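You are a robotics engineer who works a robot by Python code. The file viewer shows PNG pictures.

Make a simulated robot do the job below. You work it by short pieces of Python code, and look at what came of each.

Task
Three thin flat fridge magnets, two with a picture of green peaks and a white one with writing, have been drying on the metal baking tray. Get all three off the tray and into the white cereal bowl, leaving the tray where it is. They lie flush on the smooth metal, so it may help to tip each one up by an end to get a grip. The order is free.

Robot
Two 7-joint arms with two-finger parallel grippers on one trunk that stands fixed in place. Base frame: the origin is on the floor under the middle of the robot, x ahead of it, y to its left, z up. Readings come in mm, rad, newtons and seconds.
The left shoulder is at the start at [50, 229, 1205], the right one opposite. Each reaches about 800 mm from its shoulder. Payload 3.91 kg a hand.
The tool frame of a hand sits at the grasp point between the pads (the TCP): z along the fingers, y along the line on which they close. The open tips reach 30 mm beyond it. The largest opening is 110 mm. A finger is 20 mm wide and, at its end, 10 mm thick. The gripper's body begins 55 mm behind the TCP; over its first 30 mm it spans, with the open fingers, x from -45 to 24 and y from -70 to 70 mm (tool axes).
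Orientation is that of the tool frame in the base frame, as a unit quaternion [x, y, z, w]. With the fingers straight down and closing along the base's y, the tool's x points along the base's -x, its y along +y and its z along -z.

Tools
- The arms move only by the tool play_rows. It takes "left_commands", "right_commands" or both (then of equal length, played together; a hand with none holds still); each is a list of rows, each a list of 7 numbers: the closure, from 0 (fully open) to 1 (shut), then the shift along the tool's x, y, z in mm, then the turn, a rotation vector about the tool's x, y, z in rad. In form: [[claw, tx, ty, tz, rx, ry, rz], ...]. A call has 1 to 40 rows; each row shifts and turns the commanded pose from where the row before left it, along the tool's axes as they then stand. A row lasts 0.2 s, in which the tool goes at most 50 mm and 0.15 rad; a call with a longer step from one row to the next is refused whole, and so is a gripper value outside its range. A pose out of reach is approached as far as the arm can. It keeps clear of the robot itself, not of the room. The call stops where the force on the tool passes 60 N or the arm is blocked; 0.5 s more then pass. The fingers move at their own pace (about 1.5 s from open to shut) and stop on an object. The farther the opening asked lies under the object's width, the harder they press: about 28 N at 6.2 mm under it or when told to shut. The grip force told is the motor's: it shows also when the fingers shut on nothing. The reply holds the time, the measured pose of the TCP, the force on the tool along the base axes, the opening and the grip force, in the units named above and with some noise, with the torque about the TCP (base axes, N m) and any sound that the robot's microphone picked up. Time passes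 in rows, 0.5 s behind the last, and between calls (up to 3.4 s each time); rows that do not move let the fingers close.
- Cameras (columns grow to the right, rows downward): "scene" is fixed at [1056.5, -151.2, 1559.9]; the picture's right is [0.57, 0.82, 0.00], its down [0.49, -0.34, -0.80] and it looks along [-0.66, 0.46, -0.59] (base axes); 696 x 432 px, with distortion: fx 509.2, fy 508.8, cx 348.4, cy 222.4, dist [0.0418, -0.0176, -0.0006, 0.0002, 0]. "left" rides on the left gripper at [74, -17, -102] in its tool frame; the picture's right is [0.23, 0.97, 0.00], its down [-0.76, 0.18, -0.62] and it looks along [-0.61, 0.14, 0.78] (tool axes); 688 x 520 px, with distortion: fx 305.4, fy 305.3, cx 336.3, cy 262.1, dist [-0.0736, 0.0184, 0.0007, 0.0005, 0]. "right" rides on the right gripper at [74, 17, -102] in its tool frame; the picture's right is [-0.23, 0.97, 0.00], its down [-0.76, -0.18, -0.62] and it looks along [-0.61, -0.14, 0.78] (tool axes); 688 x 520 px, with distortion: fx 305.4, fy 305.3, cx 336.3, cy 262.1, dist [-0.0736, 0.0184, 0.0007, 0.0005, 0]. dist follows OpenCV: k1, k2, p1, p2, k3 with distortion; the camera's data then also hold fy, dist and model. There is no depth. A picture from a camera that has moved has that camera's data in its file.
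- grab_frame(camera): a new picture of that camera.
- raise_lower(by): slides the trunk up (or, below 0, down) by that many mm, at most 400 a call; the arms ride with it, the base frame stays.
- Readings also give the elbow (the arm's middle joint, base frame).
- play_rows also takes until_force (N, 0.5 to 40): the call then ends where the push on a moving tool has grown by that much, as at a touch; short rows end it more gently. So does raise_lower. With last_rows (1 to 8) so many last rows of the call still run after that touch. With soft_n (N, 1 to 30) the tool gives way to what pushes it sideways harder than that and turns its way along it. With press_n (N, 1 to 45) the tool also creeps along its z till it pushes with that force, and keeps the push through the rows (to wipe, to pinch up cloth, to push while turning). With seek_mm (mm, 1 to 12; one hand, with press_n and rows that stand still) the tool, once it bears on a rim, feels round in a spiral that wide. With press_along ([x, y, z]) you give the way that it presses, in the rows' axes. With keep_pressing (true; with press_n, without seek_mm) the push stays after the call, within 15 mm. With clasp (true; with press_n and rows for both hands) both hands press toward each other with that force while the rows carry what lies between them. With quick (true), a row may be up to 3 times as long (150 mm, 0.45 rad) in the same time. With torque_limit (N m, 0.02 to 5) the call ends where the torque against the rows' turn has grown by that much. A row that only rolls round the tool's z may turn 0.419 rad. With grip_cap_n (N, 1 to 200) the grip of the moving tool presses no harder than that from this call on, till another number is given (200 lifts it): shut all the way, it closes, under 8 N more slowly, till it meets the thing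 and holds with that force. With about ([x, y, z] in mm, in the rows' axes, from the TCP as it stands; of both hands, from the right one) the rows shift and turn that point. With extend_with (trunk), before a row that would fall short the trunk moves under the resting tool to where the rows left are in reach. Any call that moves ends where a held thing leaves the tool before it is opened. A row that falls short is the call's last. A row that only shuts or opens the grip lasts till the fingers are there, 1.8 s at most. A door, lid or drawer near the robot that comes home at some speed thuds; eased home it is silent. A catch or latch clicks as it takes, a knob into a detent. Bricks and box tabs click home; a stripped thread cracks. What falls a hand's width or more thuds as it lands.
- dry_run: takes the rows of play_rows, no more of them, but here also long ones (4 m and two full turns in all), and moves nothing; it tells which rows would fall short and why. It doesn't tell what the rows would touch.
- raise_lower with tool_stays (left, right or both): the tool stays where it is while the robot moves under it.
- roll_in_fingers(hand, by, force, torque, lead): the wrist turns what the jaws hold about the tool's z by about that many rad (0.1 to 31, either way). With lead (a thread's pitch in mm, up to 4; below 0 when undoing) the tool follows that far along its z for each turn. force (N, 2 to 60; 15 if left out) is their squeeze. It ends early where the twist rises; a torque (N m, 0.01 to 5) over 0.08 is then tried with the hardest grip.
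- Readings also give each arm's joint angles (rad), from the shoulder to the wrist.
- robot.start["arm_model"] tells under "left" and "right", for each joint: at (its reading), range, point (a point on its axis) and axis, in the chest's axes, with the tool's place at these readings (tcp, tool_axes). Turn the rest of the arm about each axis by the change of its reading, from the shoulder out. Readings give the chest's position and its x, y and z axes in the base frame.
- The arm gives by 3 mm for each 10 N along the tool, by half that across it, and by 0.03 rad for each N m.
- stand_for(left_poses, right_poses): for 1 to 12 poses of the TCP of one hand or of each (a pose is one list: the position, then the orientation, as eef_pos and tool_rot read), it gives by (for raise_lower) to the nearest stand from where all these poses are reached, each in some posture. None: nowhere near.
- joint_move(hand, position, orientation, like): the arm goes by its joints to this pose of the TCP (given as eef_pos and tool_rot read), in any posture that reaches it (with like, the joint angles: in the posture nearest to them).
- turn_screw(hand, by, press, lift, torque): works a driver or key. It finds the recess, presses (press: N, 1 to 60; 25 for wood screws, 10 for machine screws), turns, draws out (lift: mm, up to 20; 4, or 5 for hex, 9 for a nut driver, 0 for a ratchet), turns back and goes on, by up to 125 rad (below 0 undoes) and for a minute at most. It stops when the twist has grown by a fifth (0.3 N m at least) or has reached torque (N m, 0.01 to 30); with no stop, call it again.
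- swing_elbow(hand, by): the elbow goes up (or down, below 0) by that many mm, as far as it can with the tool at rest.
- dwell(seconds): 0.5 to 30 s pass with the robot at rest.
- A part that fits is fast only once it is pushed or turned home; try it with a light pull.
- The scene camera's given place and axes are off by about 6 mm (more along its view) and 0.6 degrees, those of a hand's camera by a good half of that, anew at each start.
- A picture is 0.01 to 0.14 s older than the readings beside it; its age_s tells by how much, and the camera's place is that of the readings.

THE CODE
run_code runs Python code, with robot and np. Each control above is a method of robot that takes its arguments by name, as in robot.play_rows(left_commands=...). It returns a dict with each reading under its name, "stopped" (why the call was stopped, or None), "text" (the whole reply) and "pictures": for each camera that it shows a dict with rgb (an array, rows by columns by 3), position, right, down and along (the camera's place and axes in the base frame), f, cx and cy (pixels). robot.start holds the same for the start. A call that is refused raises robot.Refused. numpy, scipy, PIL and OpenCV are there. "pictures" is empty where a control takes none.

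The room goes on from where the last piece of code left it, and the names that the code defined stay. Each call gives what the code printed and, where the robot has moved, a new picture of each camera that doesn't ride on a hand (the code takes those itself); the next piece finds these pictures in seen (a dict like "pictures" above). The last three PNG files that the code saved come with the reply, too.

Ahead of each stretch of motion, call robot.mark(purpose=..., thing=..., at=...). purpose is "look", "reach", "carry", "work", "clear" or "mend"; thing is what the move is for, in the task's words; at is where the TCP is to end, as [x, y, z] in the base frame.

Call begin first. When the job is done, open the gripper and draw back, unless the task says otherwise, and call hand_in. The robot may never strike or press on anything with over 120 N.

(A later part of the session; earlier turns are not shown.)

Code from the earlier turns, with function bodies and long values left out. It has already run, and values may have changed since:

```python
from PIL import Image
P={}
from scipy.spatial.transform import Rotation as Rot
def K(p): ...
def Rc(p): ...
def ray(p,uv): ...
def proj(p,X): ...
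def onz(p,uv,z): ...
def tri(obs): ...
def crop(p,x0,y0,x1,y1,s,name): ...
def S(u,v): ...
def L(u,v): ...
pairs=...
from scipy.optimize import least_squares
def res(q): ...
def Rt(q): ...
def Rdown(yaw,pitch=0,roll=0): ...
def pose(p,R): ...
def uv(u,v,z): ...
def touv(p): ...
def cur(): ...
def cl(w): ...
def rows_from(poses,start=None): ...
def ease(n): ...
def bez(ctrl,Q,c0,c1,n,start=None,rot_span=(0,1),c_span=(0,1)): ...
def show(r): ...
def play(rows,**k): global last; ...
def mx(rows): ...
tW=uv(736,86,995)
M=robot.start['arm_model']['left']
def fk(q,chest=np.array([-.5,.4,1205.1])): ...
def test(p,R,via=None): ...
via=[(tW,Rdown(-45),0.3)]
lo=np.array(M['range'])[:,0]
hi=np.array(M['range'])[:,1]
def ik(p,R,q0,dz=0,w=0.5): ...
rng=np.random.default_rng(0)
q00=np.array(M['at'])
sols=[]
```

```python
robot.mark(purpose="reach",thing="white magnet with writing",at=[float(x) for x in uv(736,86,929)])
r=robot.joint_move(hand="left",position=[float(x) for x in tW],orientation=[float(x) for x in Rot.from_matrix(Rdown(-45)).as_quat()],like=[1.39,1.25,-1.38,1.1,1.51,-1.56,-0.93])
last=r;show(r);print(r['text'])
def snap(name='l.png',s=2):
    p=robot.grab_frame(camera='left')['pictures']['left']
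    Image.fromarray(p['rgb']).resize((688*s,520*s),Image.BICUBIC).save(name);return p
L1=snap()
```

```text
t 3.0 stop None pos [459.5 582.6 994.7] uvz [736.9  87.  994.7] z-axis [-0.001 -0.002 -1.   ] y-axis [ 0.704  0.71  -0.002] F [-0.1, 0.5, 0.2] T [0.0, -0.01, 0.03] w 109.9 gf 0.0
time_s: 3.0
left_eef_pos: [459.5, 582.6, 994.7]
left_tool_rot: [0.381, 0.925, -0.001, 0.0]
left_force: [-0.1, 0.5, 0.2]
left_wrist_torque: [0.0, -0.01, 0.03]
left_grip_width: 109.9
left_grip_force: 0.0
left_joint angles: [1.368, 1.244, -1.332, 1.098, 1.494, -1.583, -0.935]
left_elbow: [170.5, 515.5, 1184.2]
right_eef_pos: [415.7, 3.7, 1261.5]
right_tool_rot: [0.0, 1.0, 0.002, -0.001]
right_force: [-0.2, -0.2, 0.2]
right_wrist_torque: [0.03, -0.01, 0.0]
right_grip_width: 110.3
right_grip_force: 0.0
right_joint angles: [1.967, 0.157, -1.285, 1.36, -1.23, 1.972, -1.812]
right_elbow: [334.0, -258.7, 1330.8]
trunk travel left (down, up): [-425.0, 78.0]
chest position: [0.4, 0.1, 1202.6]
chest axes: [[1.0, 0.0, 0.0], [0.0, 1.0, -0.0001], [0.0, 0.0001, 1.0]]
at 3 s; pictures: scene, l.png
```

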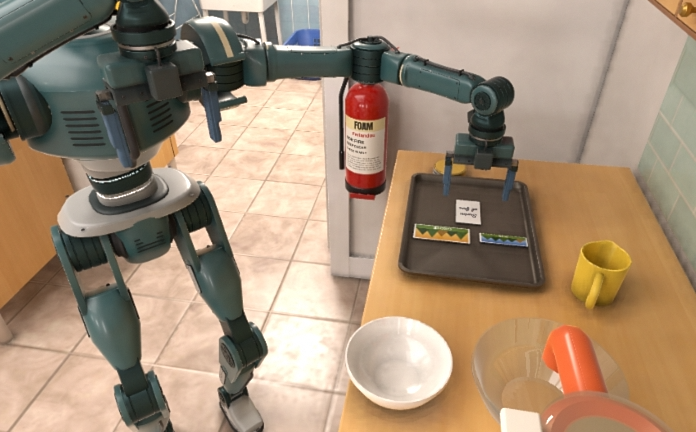

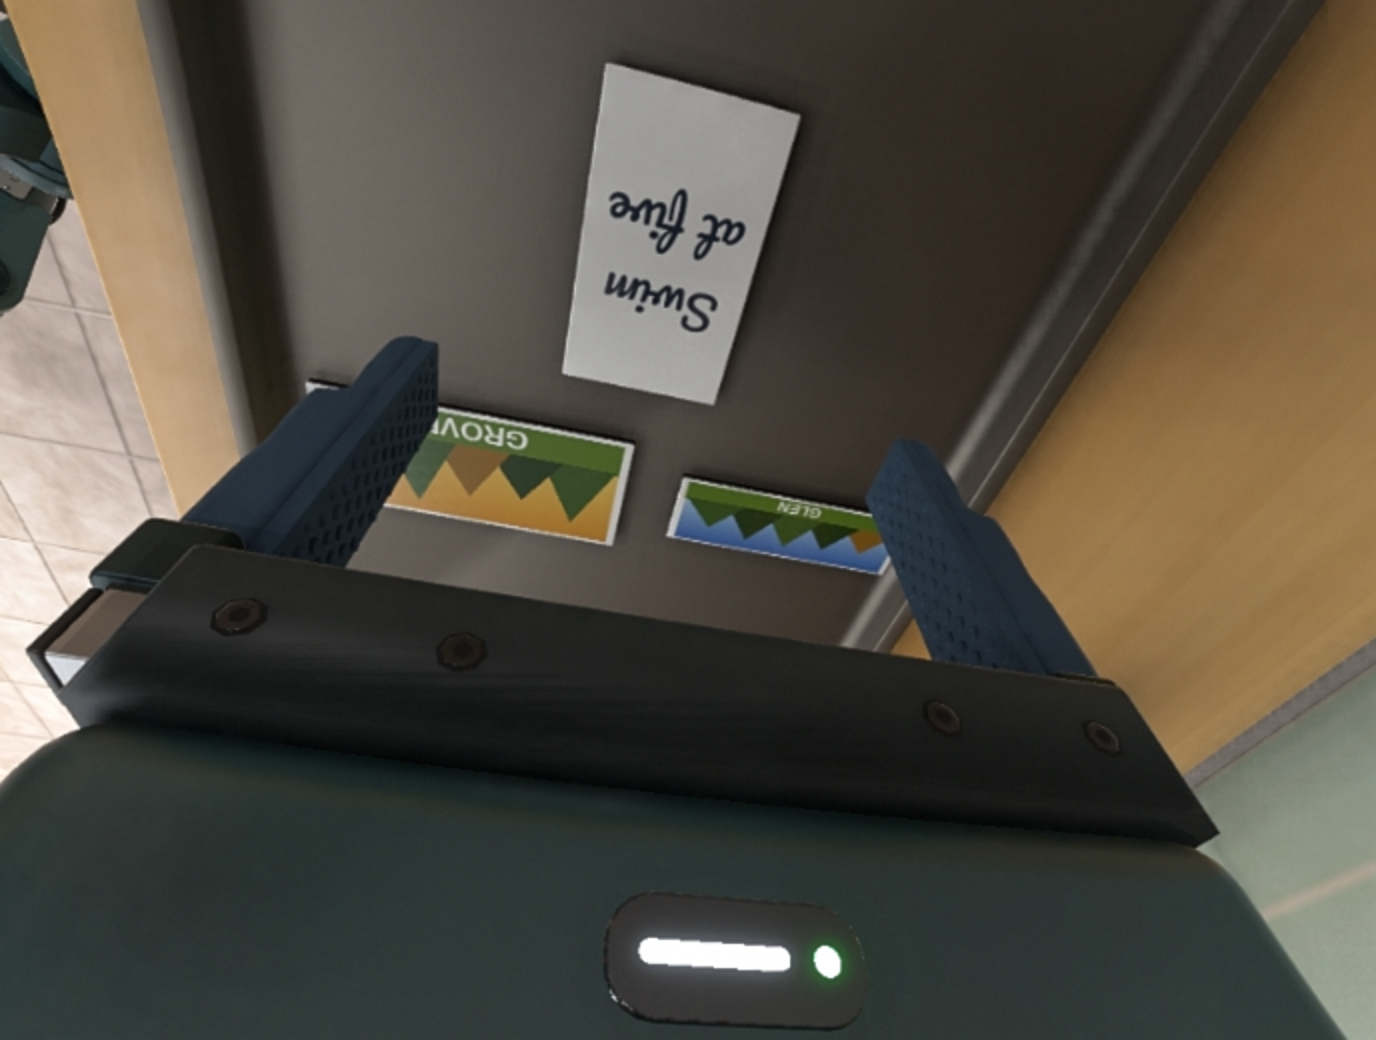

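```python
def H(u,v): return ((u+.5)/2-.5,(v+.5)/2-.5)
o={'W1':H(562,373),'W2':H(607,63),'W3':H(800,115),'W4':H(715,405),'A2':H(306,382),'A3':H(635,443),'A4':H(612,546),'B1':H(666,537),'B2':H(685,478),'B4':H(881,575)}
for k,a in o.items():
    ob=[(L1,a)]
    if k in pairs: ob+=[(P['scene'],pairs[k][0]),(P['left'],pairs[k][1])]
    s=''
    if len(ob)>1: X,e=tri(ob);s=(touv(X).round(1),np.round(e,1))
    print(k,touv(onz(L1,a,901)).round(1),s)
crop(L1,270,190,370,280,10,'a.png')
crop(L1,140,165,230,235,10,'b.png')
p,R=cur()
for X in [(10,-55,30),(-10,-55,30),(10,55,30),(-10,55,30)]: print(X,proj(L1,p+R@np.array(X)))
print(H(438,344),H(438,417),H(898,438),H(867,497))
```

```text
W1 [703.3  65.2 901. ] (array([706.5,  66.2, 901.6]), array([3.2, 3.1, 0.9]))
W2 [703.2 156.1 901. ] (array([706.6, 155.7, 901.9]), array([3.3, 3.1, 0.3]))
W3 [756.6 156.6 901. ] 
W4 [757.9  65.5 901. ] (array([761. ,  65.6, 901.2]), array([3. , 2.9, 0.2]))
A2 [614.   41.8 901. ] (array([619.4,  43.6, 903.4]), array([3.7, 3.8, 0.4]))
A3 [733.3  43.5 901. ] (array([736.6,  44.4, 902.5]), array([3.4, 3.4, 0.3]))
A4 [733.5  -8.2 901. ] (array([737.1,  -5.8, 902.9]), array([3.8, 3.5, 1.2]))
B1 [754.6   1.9 901. ] (array([756.8,   4.2, 903.1]), array([2.6, 2.3, 1. ]))
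B2 [755.2  32.6 901. ] (array([756.9,  34.3, 902.7]), array([2.2, 1.9, 0.9]))
B4 [852.1   2.8 901. ] (array([853. ,   4. , 902.7]), array([1.8, 1.6, 0.3]))
(10, -55, 30) [[222.09443387 173.38511192]]
(-10, -55, 30) [[221.78057688 211.02274357]]
(10, 55, 30) [[445.25469563 220.6243876 ]]
(-10, 55, 30) [[429.24975294 251.58261236]]
(218.75, 171.75) (218.75, 208.25) (448.75, 218.75) (433.25, 248.25)
at 3 s; pictures: a.png, b.png
```

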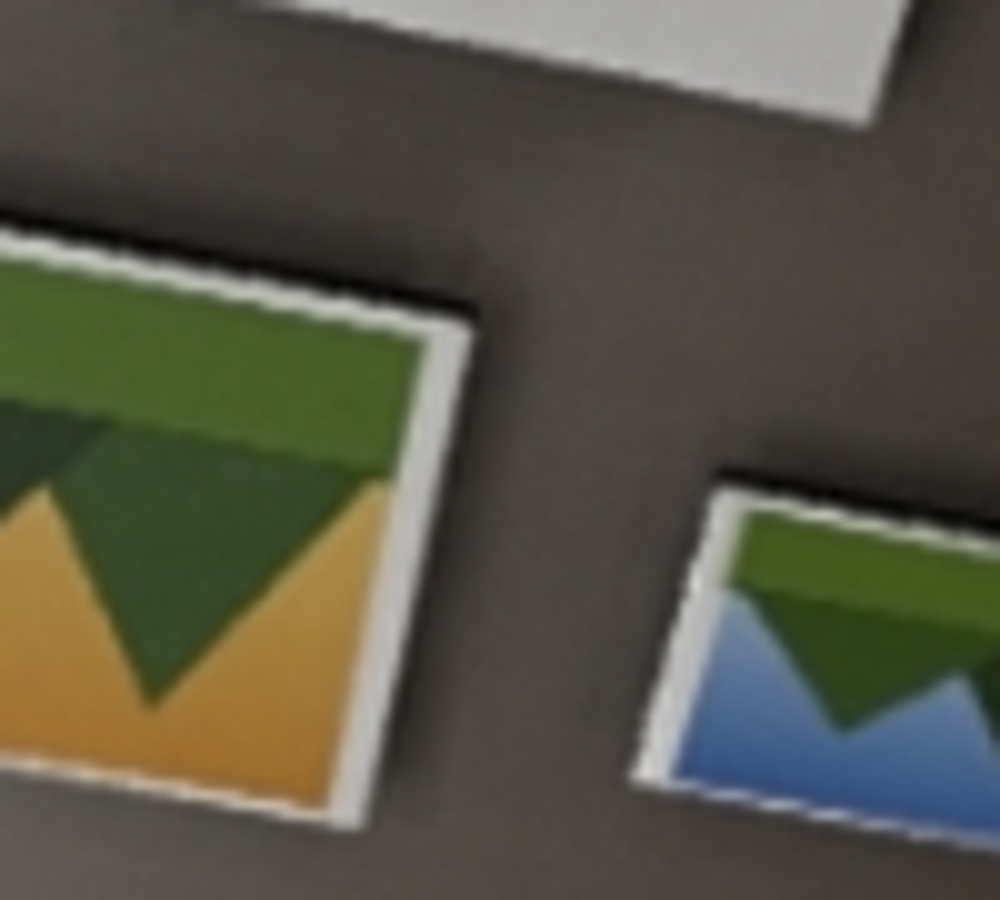

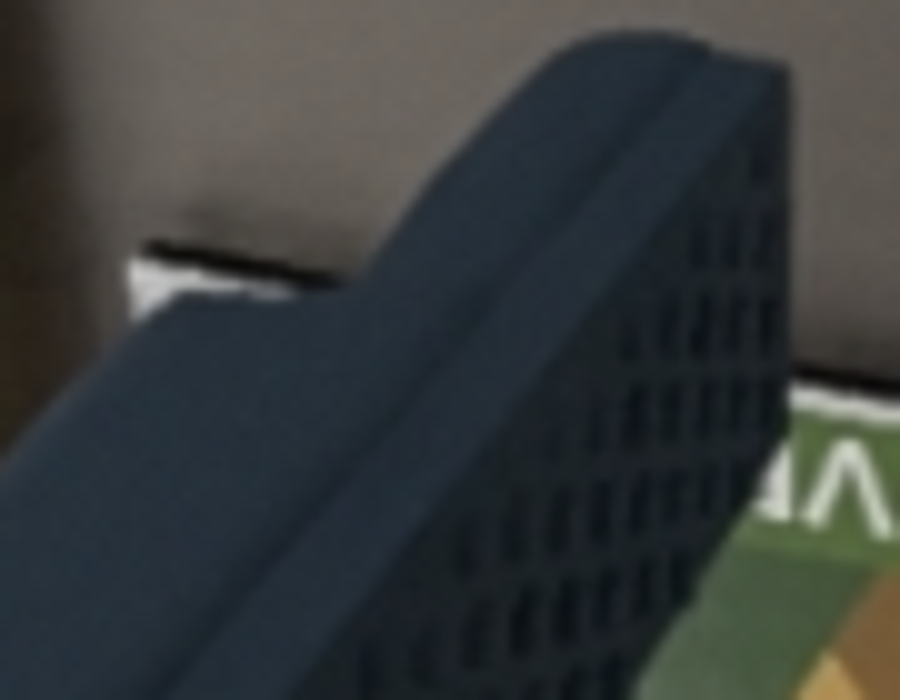

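```python
g=uv(731,79,937)
robot.mark(purpose="reach",thing="white magnet with writing",at=[float(x) for x in uv(731,79,929)])
path=bez([g+[0,0,25],g],Rdown(-44.6),0,cl(68),6,c_span=(0,0.3))
r=play(rows_from(path))
L2=snap()
```

```text
t 4.5 stop None pos [460.7 572.2 937.3] uvz [730.4  78.8 937.3] z-axis [-0.001 -0.002 -1.   ] y-axis [ 0.704  0.71  -0.002] F [0.2, -0.4, -0.4] T [0.0, 0.04, 0.02] w 67.8 gf 0.1
at 5 s; pictures: scene, l.png
```

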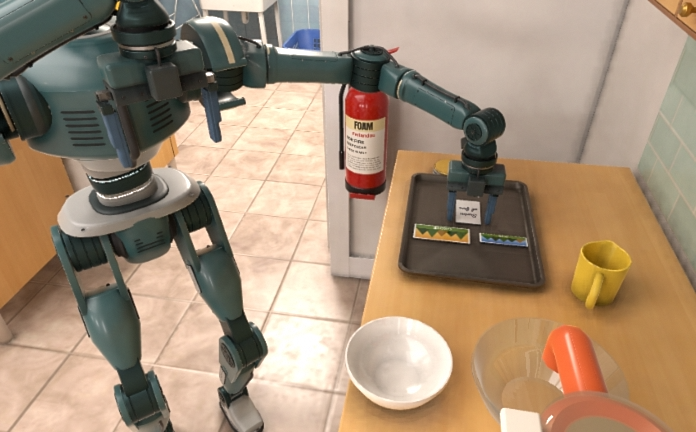

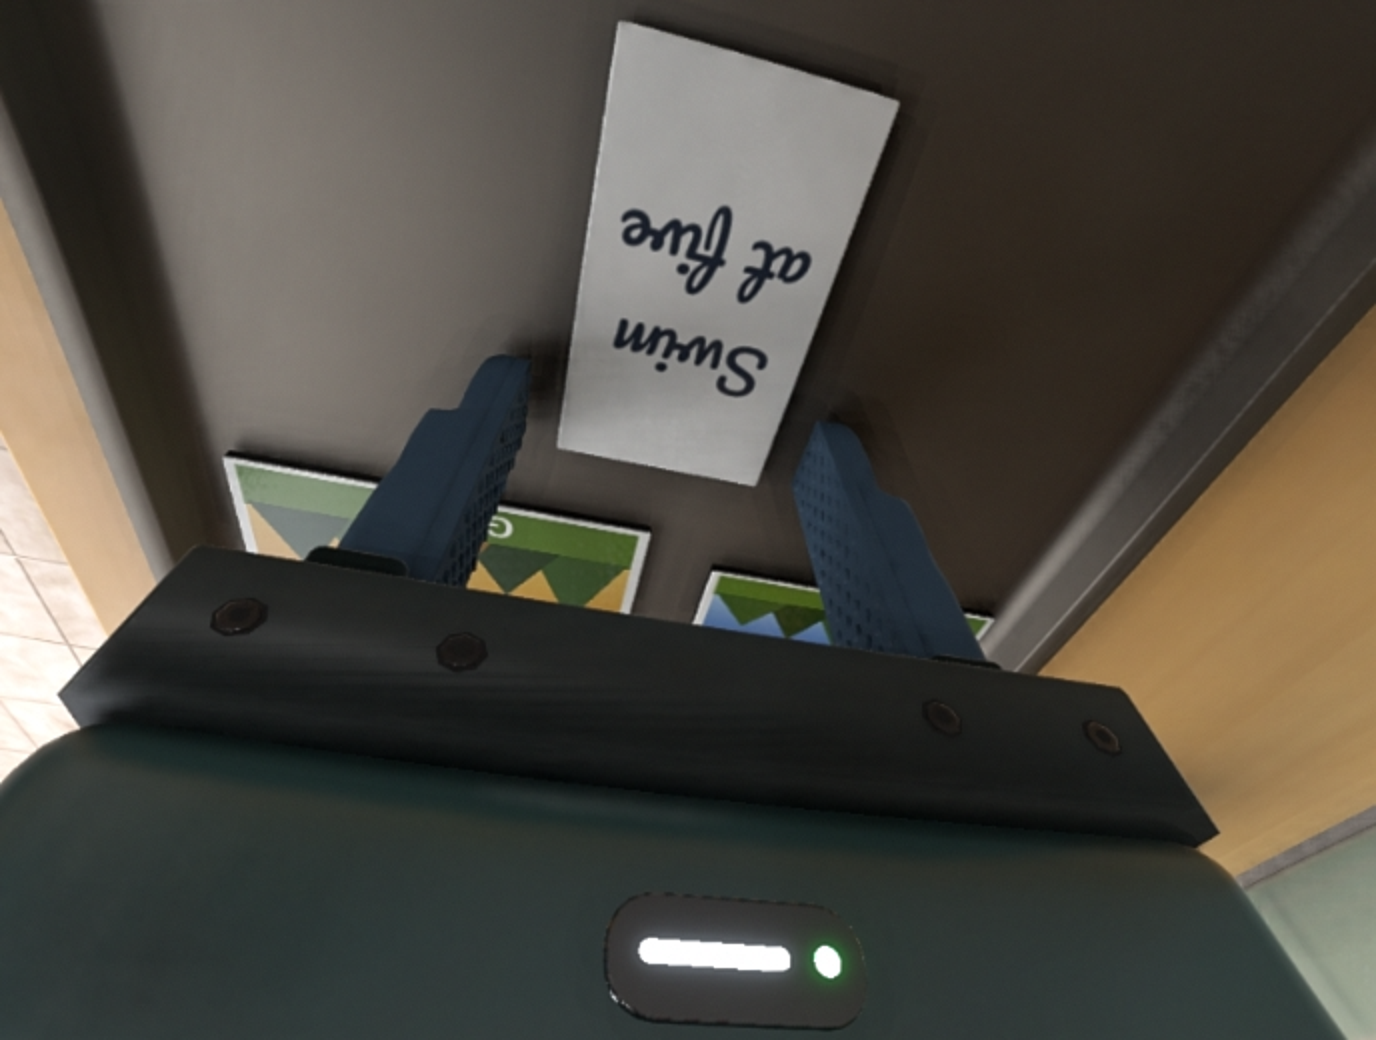

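```python
o2={'W1':H(557,447),'W2':H(620,20),'W3':H(899,101),'W4':H(755,487),'A2':H(224,457),'A3':H(651,532),'B2':H(712,572)}
for k,a in o2.items():
    X,e=tri([(L1,o[k]),(L2,a)])
    print(k,touv(onz(L2,a,901)).round(1),touv(X).round(1),np.round(e,1))
p,R=cur()
for a in [H(531,360),H(819,421),H(793,478)]: print(touv(onz(L2,a,p[2]-30)).round(1))
```

```text
W1 [701.6  63.9 901. ] [703.   68.6 908. ] [0.9 0.9]
W2 [701.5 156.  901. ] [701.6 156.  891.5] [0.9 0.9]
W3 [755.5 156.4 901. ] [758.2 156.5 892.5] [0.1 0.1]
W4 [756.4  63.7 901. ] [756.8  65.3 902.1] [1.2 1.2]
A2 [611.5  40.1 901. ] [619.4  48.5 911.5] [0.4 0.4]
A3 [731.8  41.3 901. ] [731.9  46.7 907. ] [1.1 1.1]
B2 [753.4  30.1 901. ] [753.3  34.7 905.3] [1.3 1.3]
[693.5  89.8 907.3]
[763.5  90.2 907.3]
[763.1  72.8 907.3]
at 5 s; pictures: none, as the robot has not moved
```

```python
r=play([[cl(68),0,0,1.0,0,0,0]]*15,until_force=2.5)
print(r['text'][:300])
L3=snap()
```

```text
t 6.4 stop stopped in row 7 (left hand): the force on the tool changed by as much as was asked; the commanded pose now lies on the row's line, as far along as the tool got pos [461.5 571.4 933.9] uvz [730.4  77.7 933.9] z-axis [-0.001 -0.002 -1.   ] y-axis [ 0.704  0.71  -0.002] F [-0.3, -0.2, 0.6] T [0.0, 0.0, 0.04] w 67.8 gf 0.0
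time_s: 6.4
left_eef_pos: [461.5, 571.4, 933.9]
left_tool_rot: [0.381, 0.925, -0.001, 0.0]
left_force: [-0.3, -0.2, 0.6]
left_wrist_torque: [0.0, 0.0, 0.04]
left_grip_width: 67.8
left_grip_force: 0.0
left_joint angles: [1.232, 1.222, -1.344, 1.1, 1.513, -1.436, -0.913]
left_elbow: [167.2, 515.2, 116
at 6 s; pictures: scene, l.png
```

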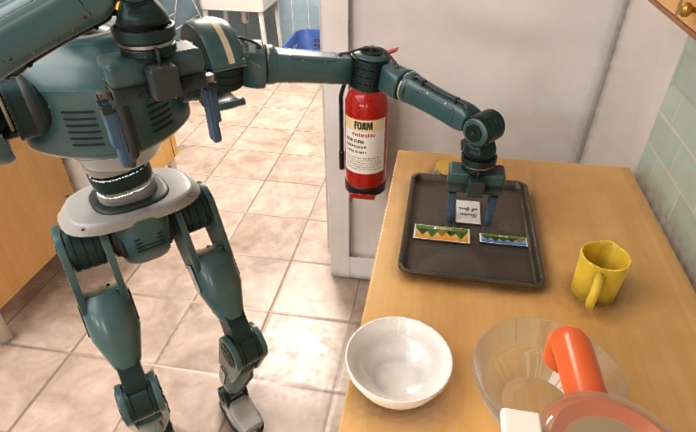

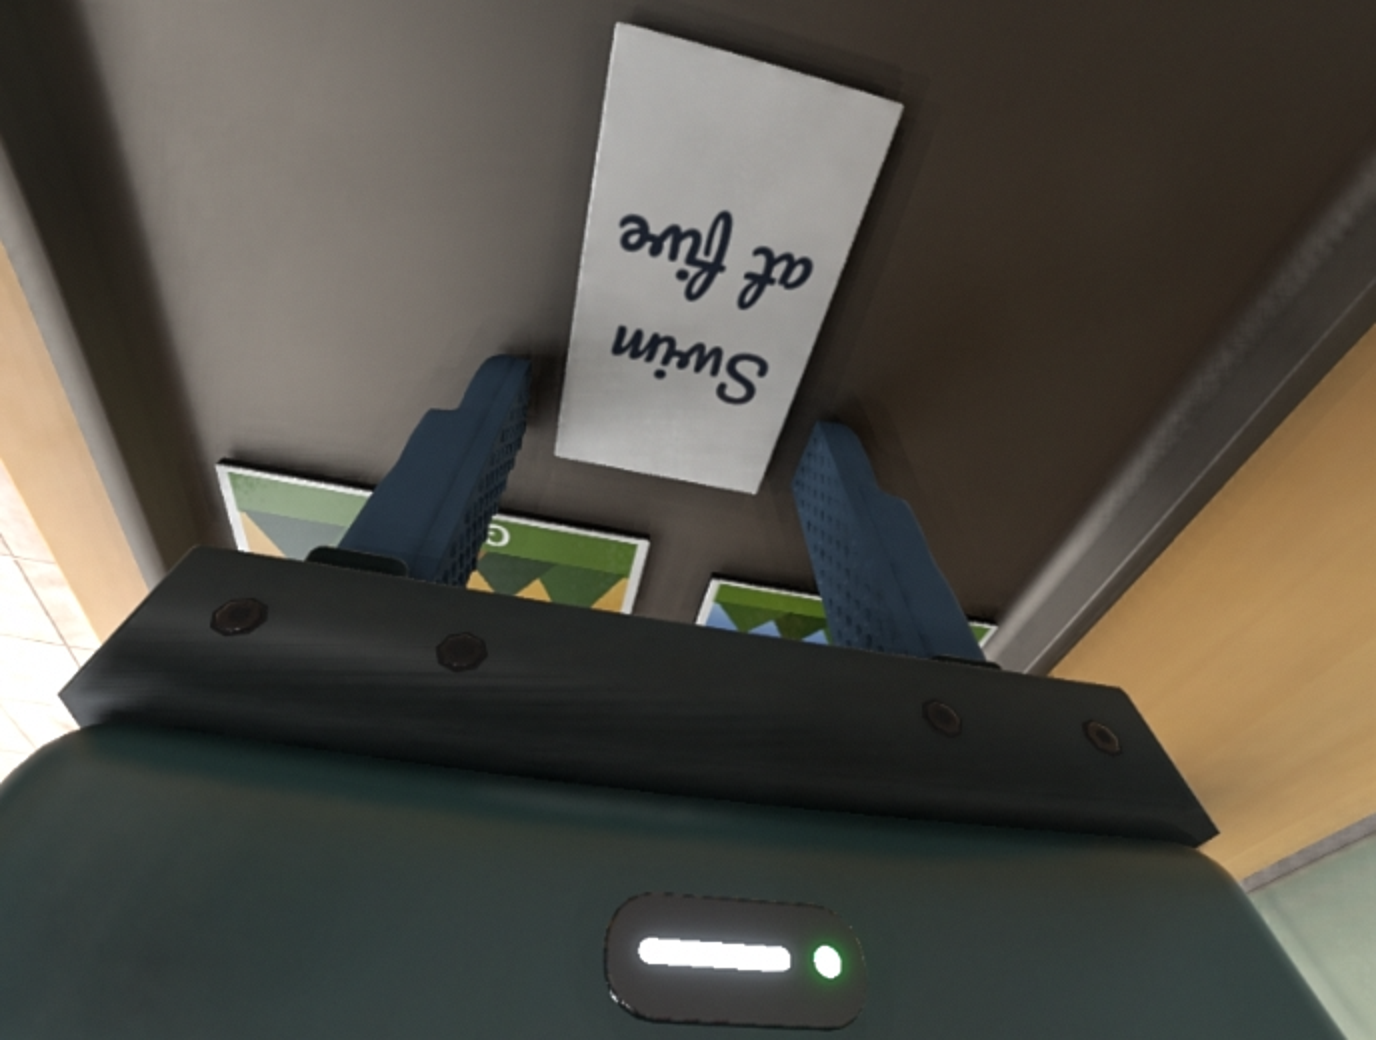

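```python
r=play([[cl(56),0,0,0.5,0,0,0],[1,0,0,0,0,0,0],[1,0,0,0,0,0,0],[1,0,0,0,0,0,0]])
L4=snap()
```

```text
t 7.7 stop None pos [462.2 572.4 933.9] uvz [731.6  77.9 933.9] z-axis [ 0.  0. -1.] y-axis [0.704 0.71  0.   ] F [-1.2, -1.3, 2.0] T [0.0, -0.02, 0.01] w 51.5 gf 28.2
at 8 s; pictures: scene, l.png
```

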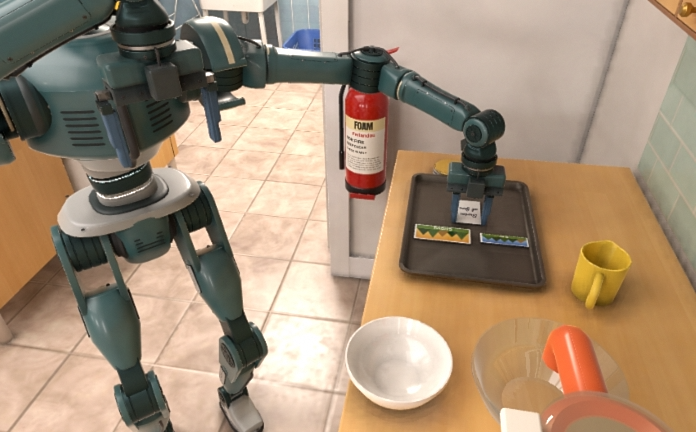

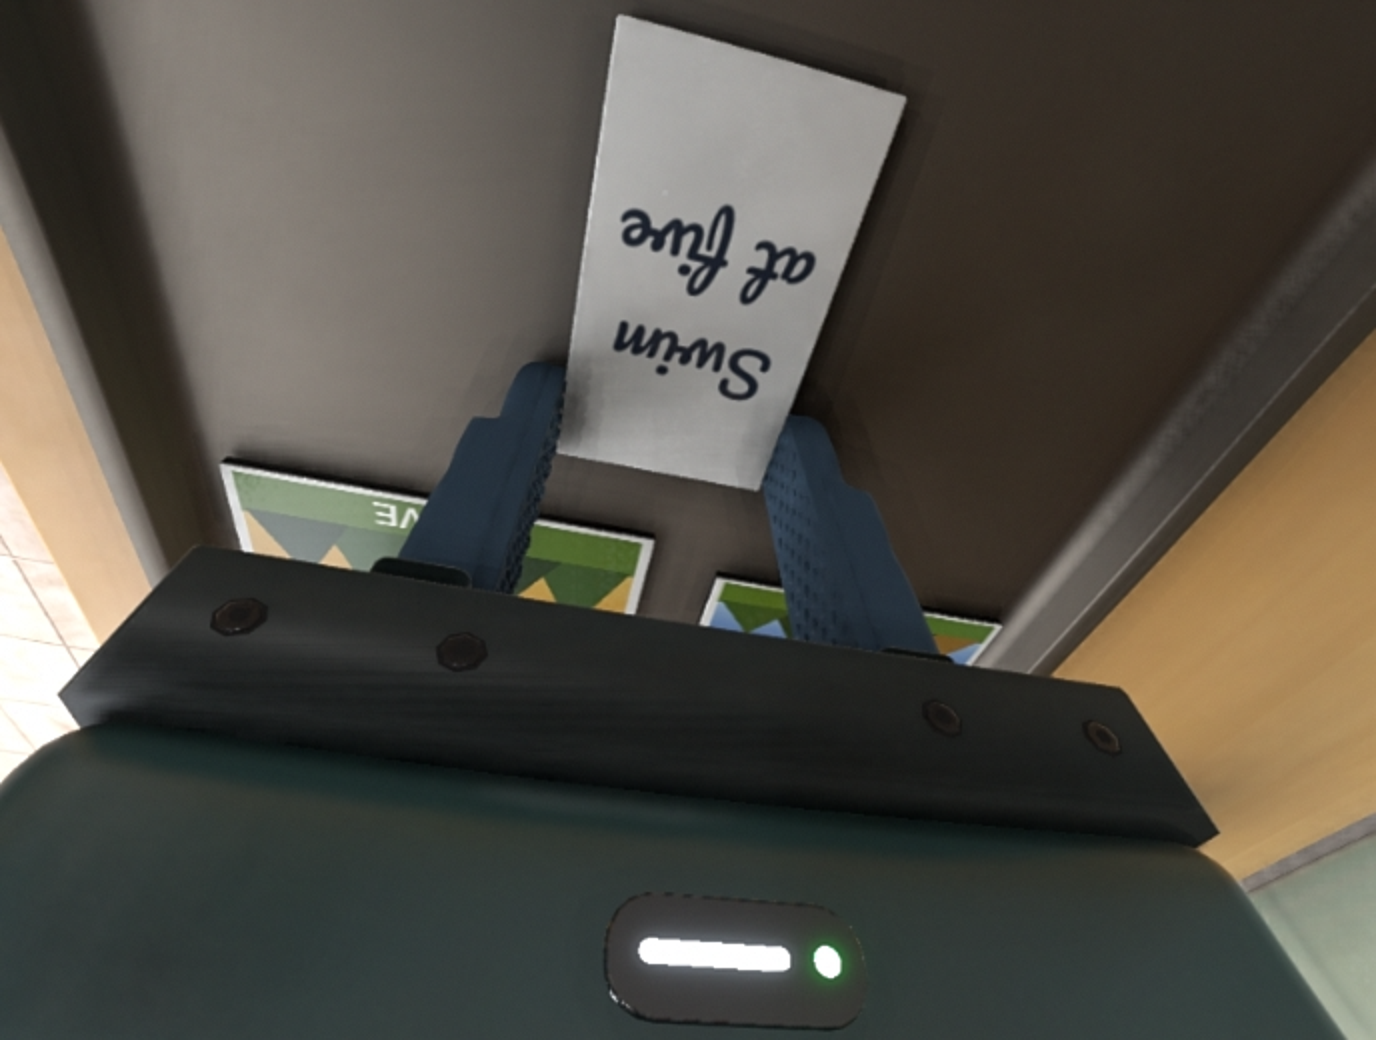

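```python
robot.mark(purpose="work",thing="white magnet with writing: tip it up by its end",at=[float(x) for x in uv(731,85,947)])
r=play([[1,0,0,0,0,-a,0] for a in (0.012,0.02,0.03,0.04,0.04,0.03)],about=[76,0,30])
L5=snap()
S5=robot.grab_frame(camera='scene')['pictures']['scene'];crop(S5,390,140,560,300,5,'a.png')
```

```text
t 9.4 stop None pos [457.5 576.6 945.7] uvz [731.2  84.2 945.7] z-axis [ 0.122 -0.117 -0.986] y-axis [0.704 0.711 0.003] F [0.4, 0.8, 0.8] T [0.03, 0.04, 0.01] w 51.5 gf 27.9
at 9 s; pictures: scene, l.png, a.png
```

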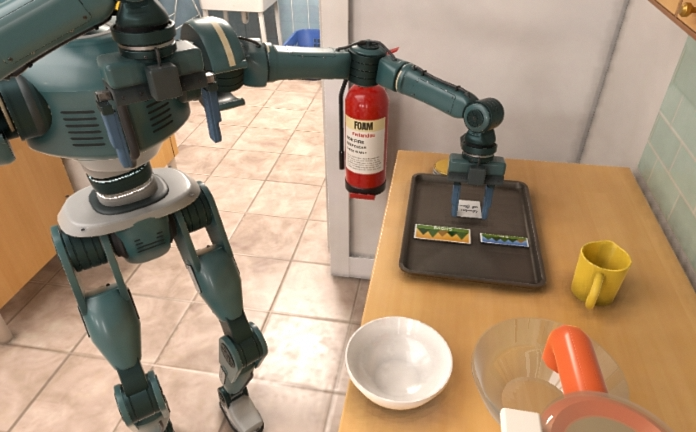

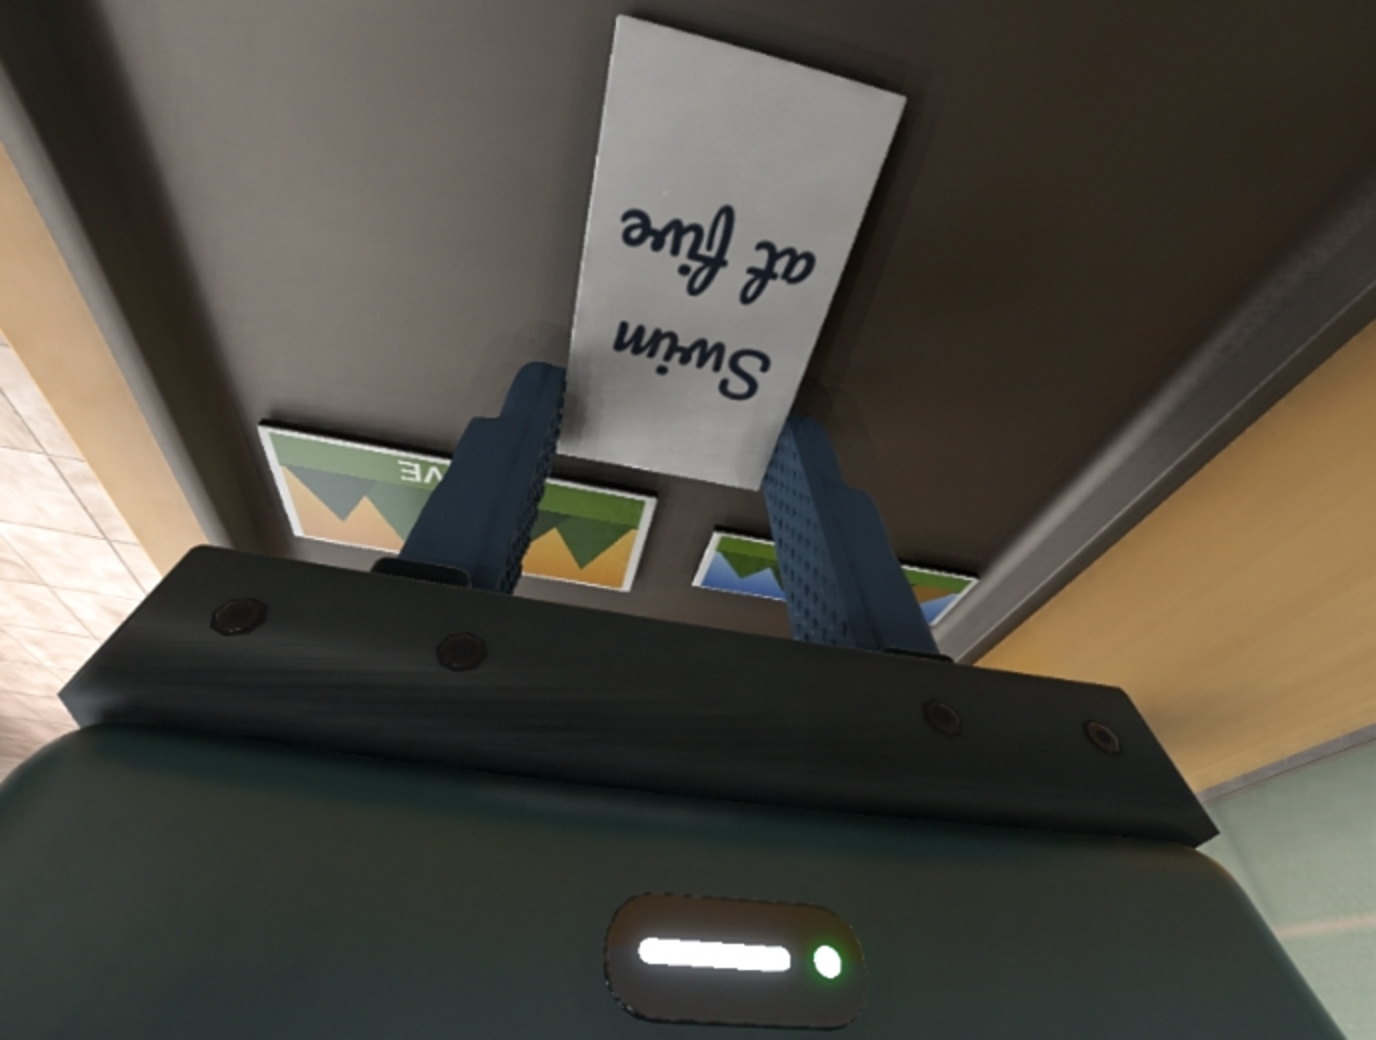

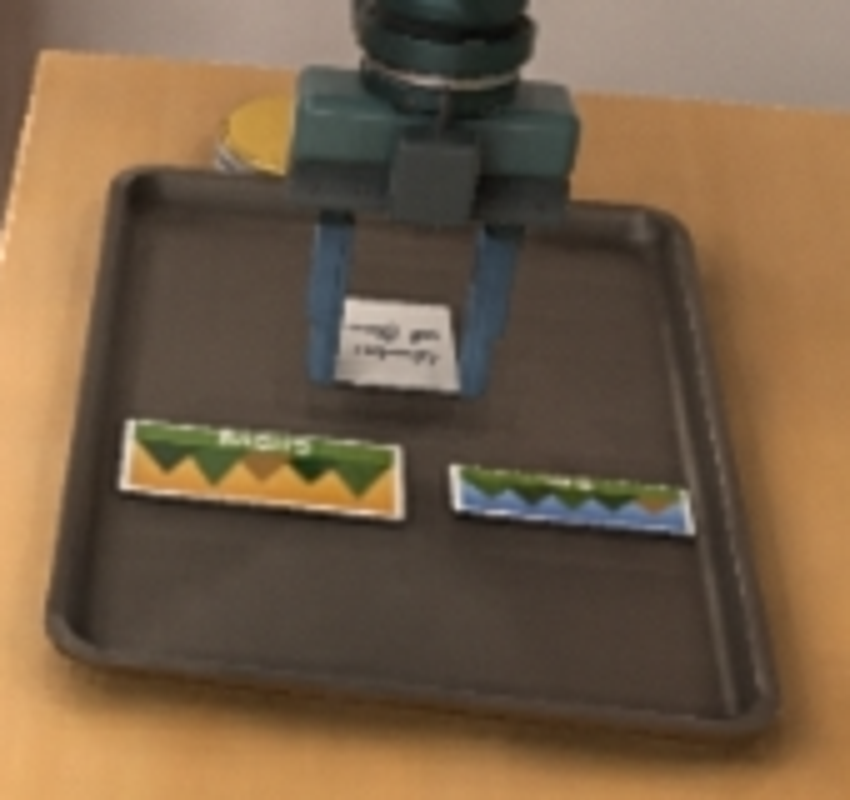

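```python
p,R=cur()
hov=np.array([710,184,1045.])
path=bez([p+[0,0,130],hov+[-60,90,30],hov],Rdown(-4,-27),1,1,18,rot_span=(0.04,1))
rows=rows_from(path);print(mx(rows))
for q,Q,c in path: print(q.round(),(q+Q@np.array([77,0,30])).round())
print(robot.dry_run(left_commands=rows+rows_from([(np.array([714,184,975.]),Rdown(-4,-27),1)],start=path[-1][:2]))['text'])
for z in (970,990,1010): print([onz(P['scene'],px,z).round() for px in [(471,370),(490,332),(530,319),(490,410)]])
```

```text
(np.float64(40.7), np.float64(0.063))
[458. 576. 956.] [408. 626. 913.]
[460. 572. 971.] [410. 622. 928.]
[466. 563. 989.] [415. 611. 945.]
[ 477.  547. 1007.] [424. 592. 962.]
[ 491.  524. 1023.] [437. 567. 976.]
[ 508.  497. 1035.] [454. 536. 988.]
[ 528.  466. 1045.] [472. 502. 996.]
[ 549.  433. 1052.] [ 492.  466. 1002.]
[ 571.  399. 1057.] [ 514.  428. 1005.]
[ 593.  365. 1060.] [ 535.  390. 1006.]
[ 614.  332. 1061.] [ 557.  352. 1006.]
[ 635.  300. 1061.] [ 577.  317. 1004.]
[ 653.  271. 1060.] [ 596.  285. 1001.]
[ 670.  245. 1057.] [614. 256. 998.]
[ 684.  223. 1054.] [628. 231. 994.]
[ 696.  205. 1051.] [640. 211. 990.]
[ 705.  192. 1047.] [649. 197. 986.]
[ 710.  184. 1045.] [655. 188. 983.]
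every row is in reach
[array([783., 246., 970.]), array([751., 320., 970.]), array([767., 390., 970.]), array([841., 221., 970.])]
[array([793., 233., 990.]), array([761., 304., 990.]), array([777., 372., 990.]), array([849., 208., 990.])]
[array([ 802.,  219., 1010.]), array([ 771.,  288., 1010.]), array([ 787.,  354., 1010.]), array([ 856.,  196., 1010.])]
at 9 s; pictures: scene
```

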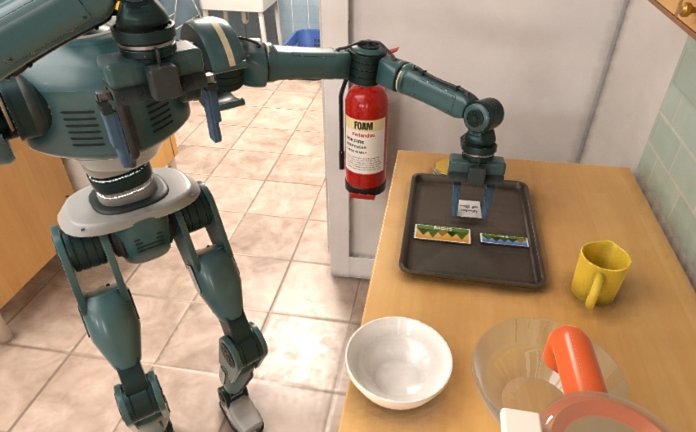

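```python
robot.mark(purpose="carry",thing="white magnet with writing, into the white cereal bowl",at=[714,184,975])
p,R=cur()
ps=[(p+np.array([0,0,h]),R@Rot.from_rotvec([0,-a,0]).as_matrix(),1) for h,a in [(3,0.025),(8,0.055),(15,0.08),(24,0.1)]]
r=play(rows_from(ps))
L6=snap()
S6=robot.grab_frame(camera='scene')['pictures']['scene'];crop(S6,390,140,560,300,5,'a.png')
```

```text
t 10.7 stop None pos [457.8 574.5 969.6] uvz [729.9  82.5 969.6] z-axis [ 0.187 -0.186 -0.965] y-axis [ 0.703  0.711 -0.001] F [0.3, -0.4, -0.3] T [0.0, 0.0, -0.01] w 51.5 gf 27.9
at 11 s; pictures: scene, l.png, a.png
```

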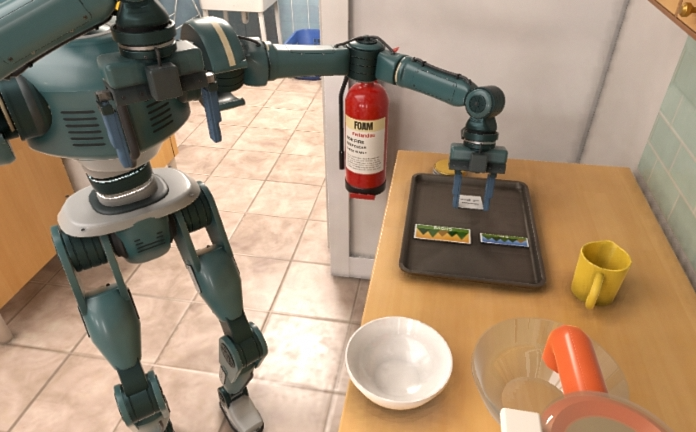

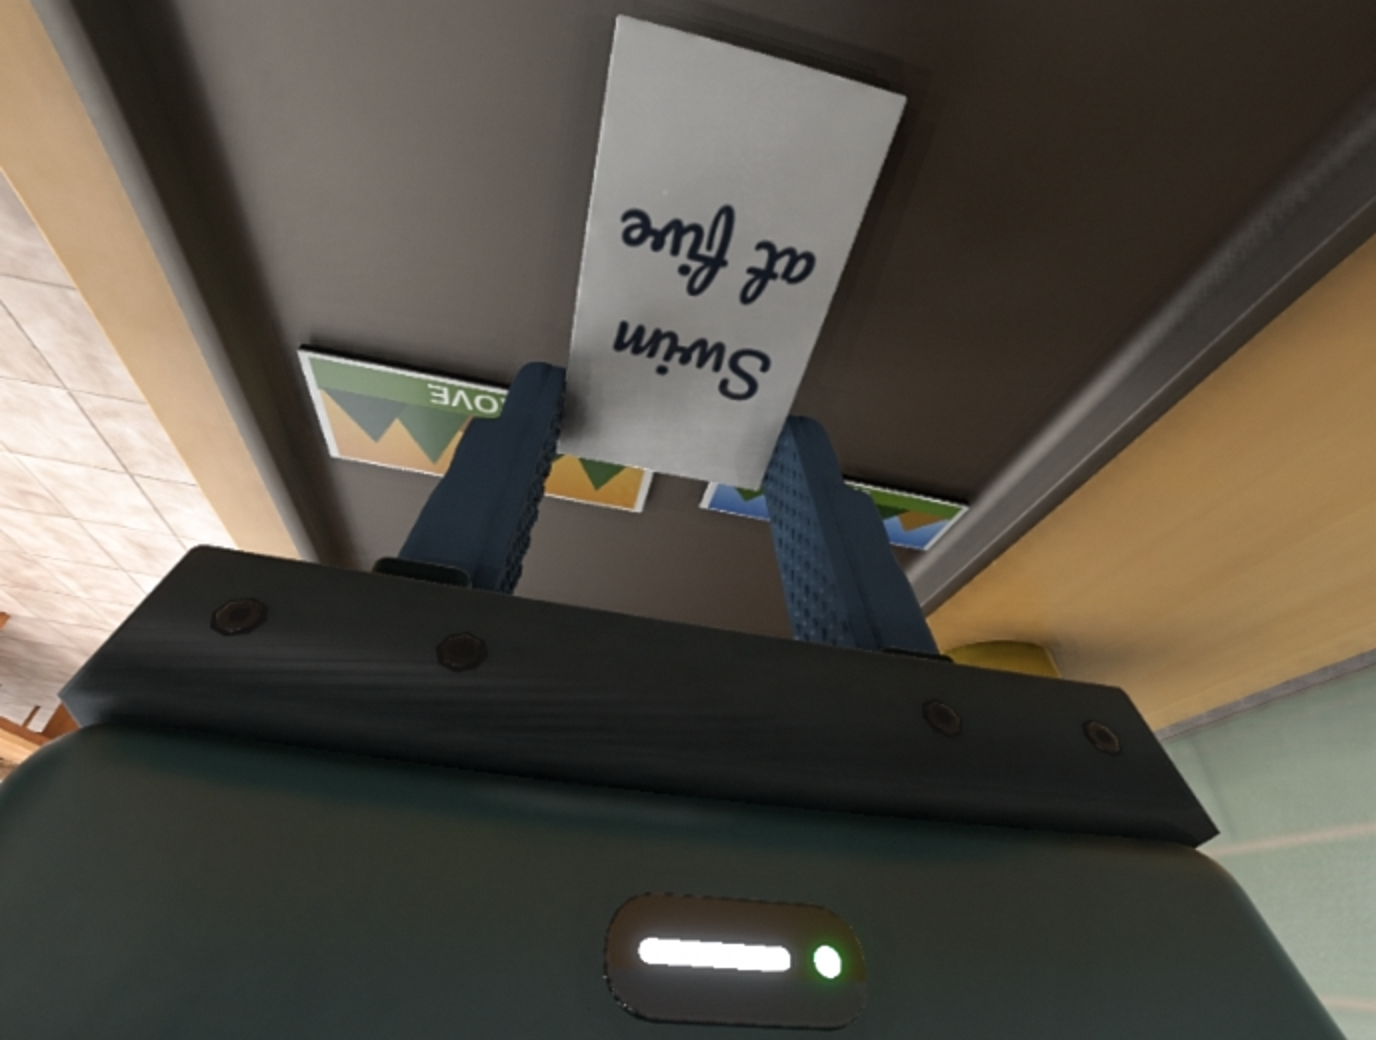

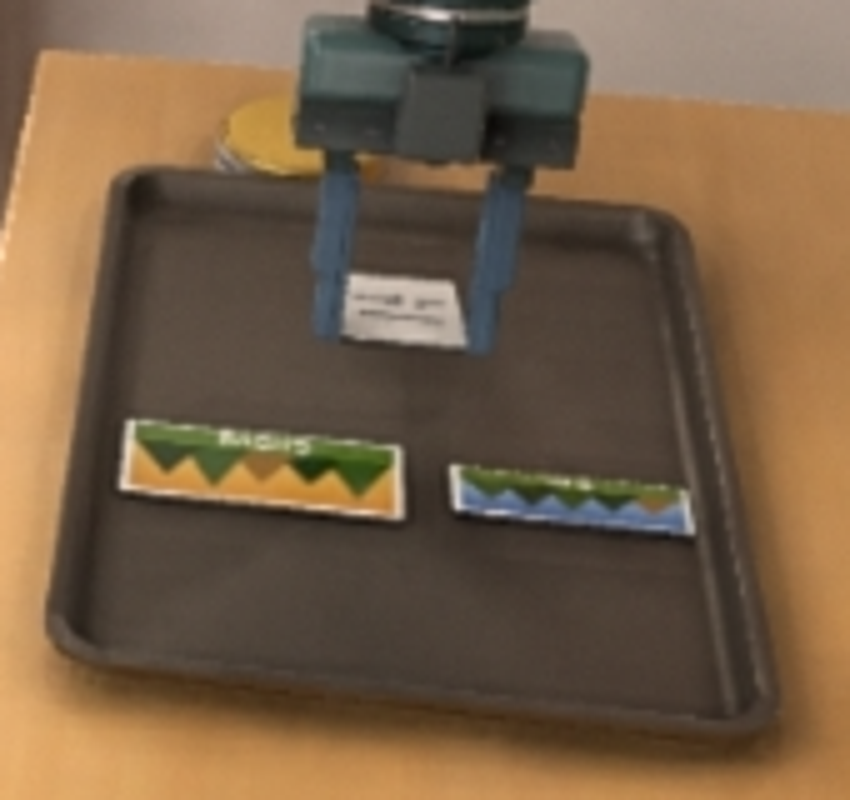

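```python
p,R=cur()
path=bez([p+[0,0,95],hov+[-60,90,25],hov],Rdown(-4,-27),1,1,17,rot_span=(0.02,1))
rows=rows_from(path);print(mx(rows))
r=play(rows)
L7=snap()
S7=robot.grab_frame(camera='scene')['pictures']['scene'];crop(S7,310,220,510,420,5,'a.png')
```

```text
(np.float64(41.6), np.float64(0.063))
t 14.6 stop None pos [ 707.6  186.5 1044.5] uvz [ 632.2 -368.5 1044.5] z-axis [ 0.461 -0.031 -0.887] y-axis [0.073 0.997 0.004] F [0.7, 0.7, -0.5] T [0.0, -0.02, 0.0] w 51.5 gf 28.3
at 15 s; pictures: scene, l.png, a.png
```

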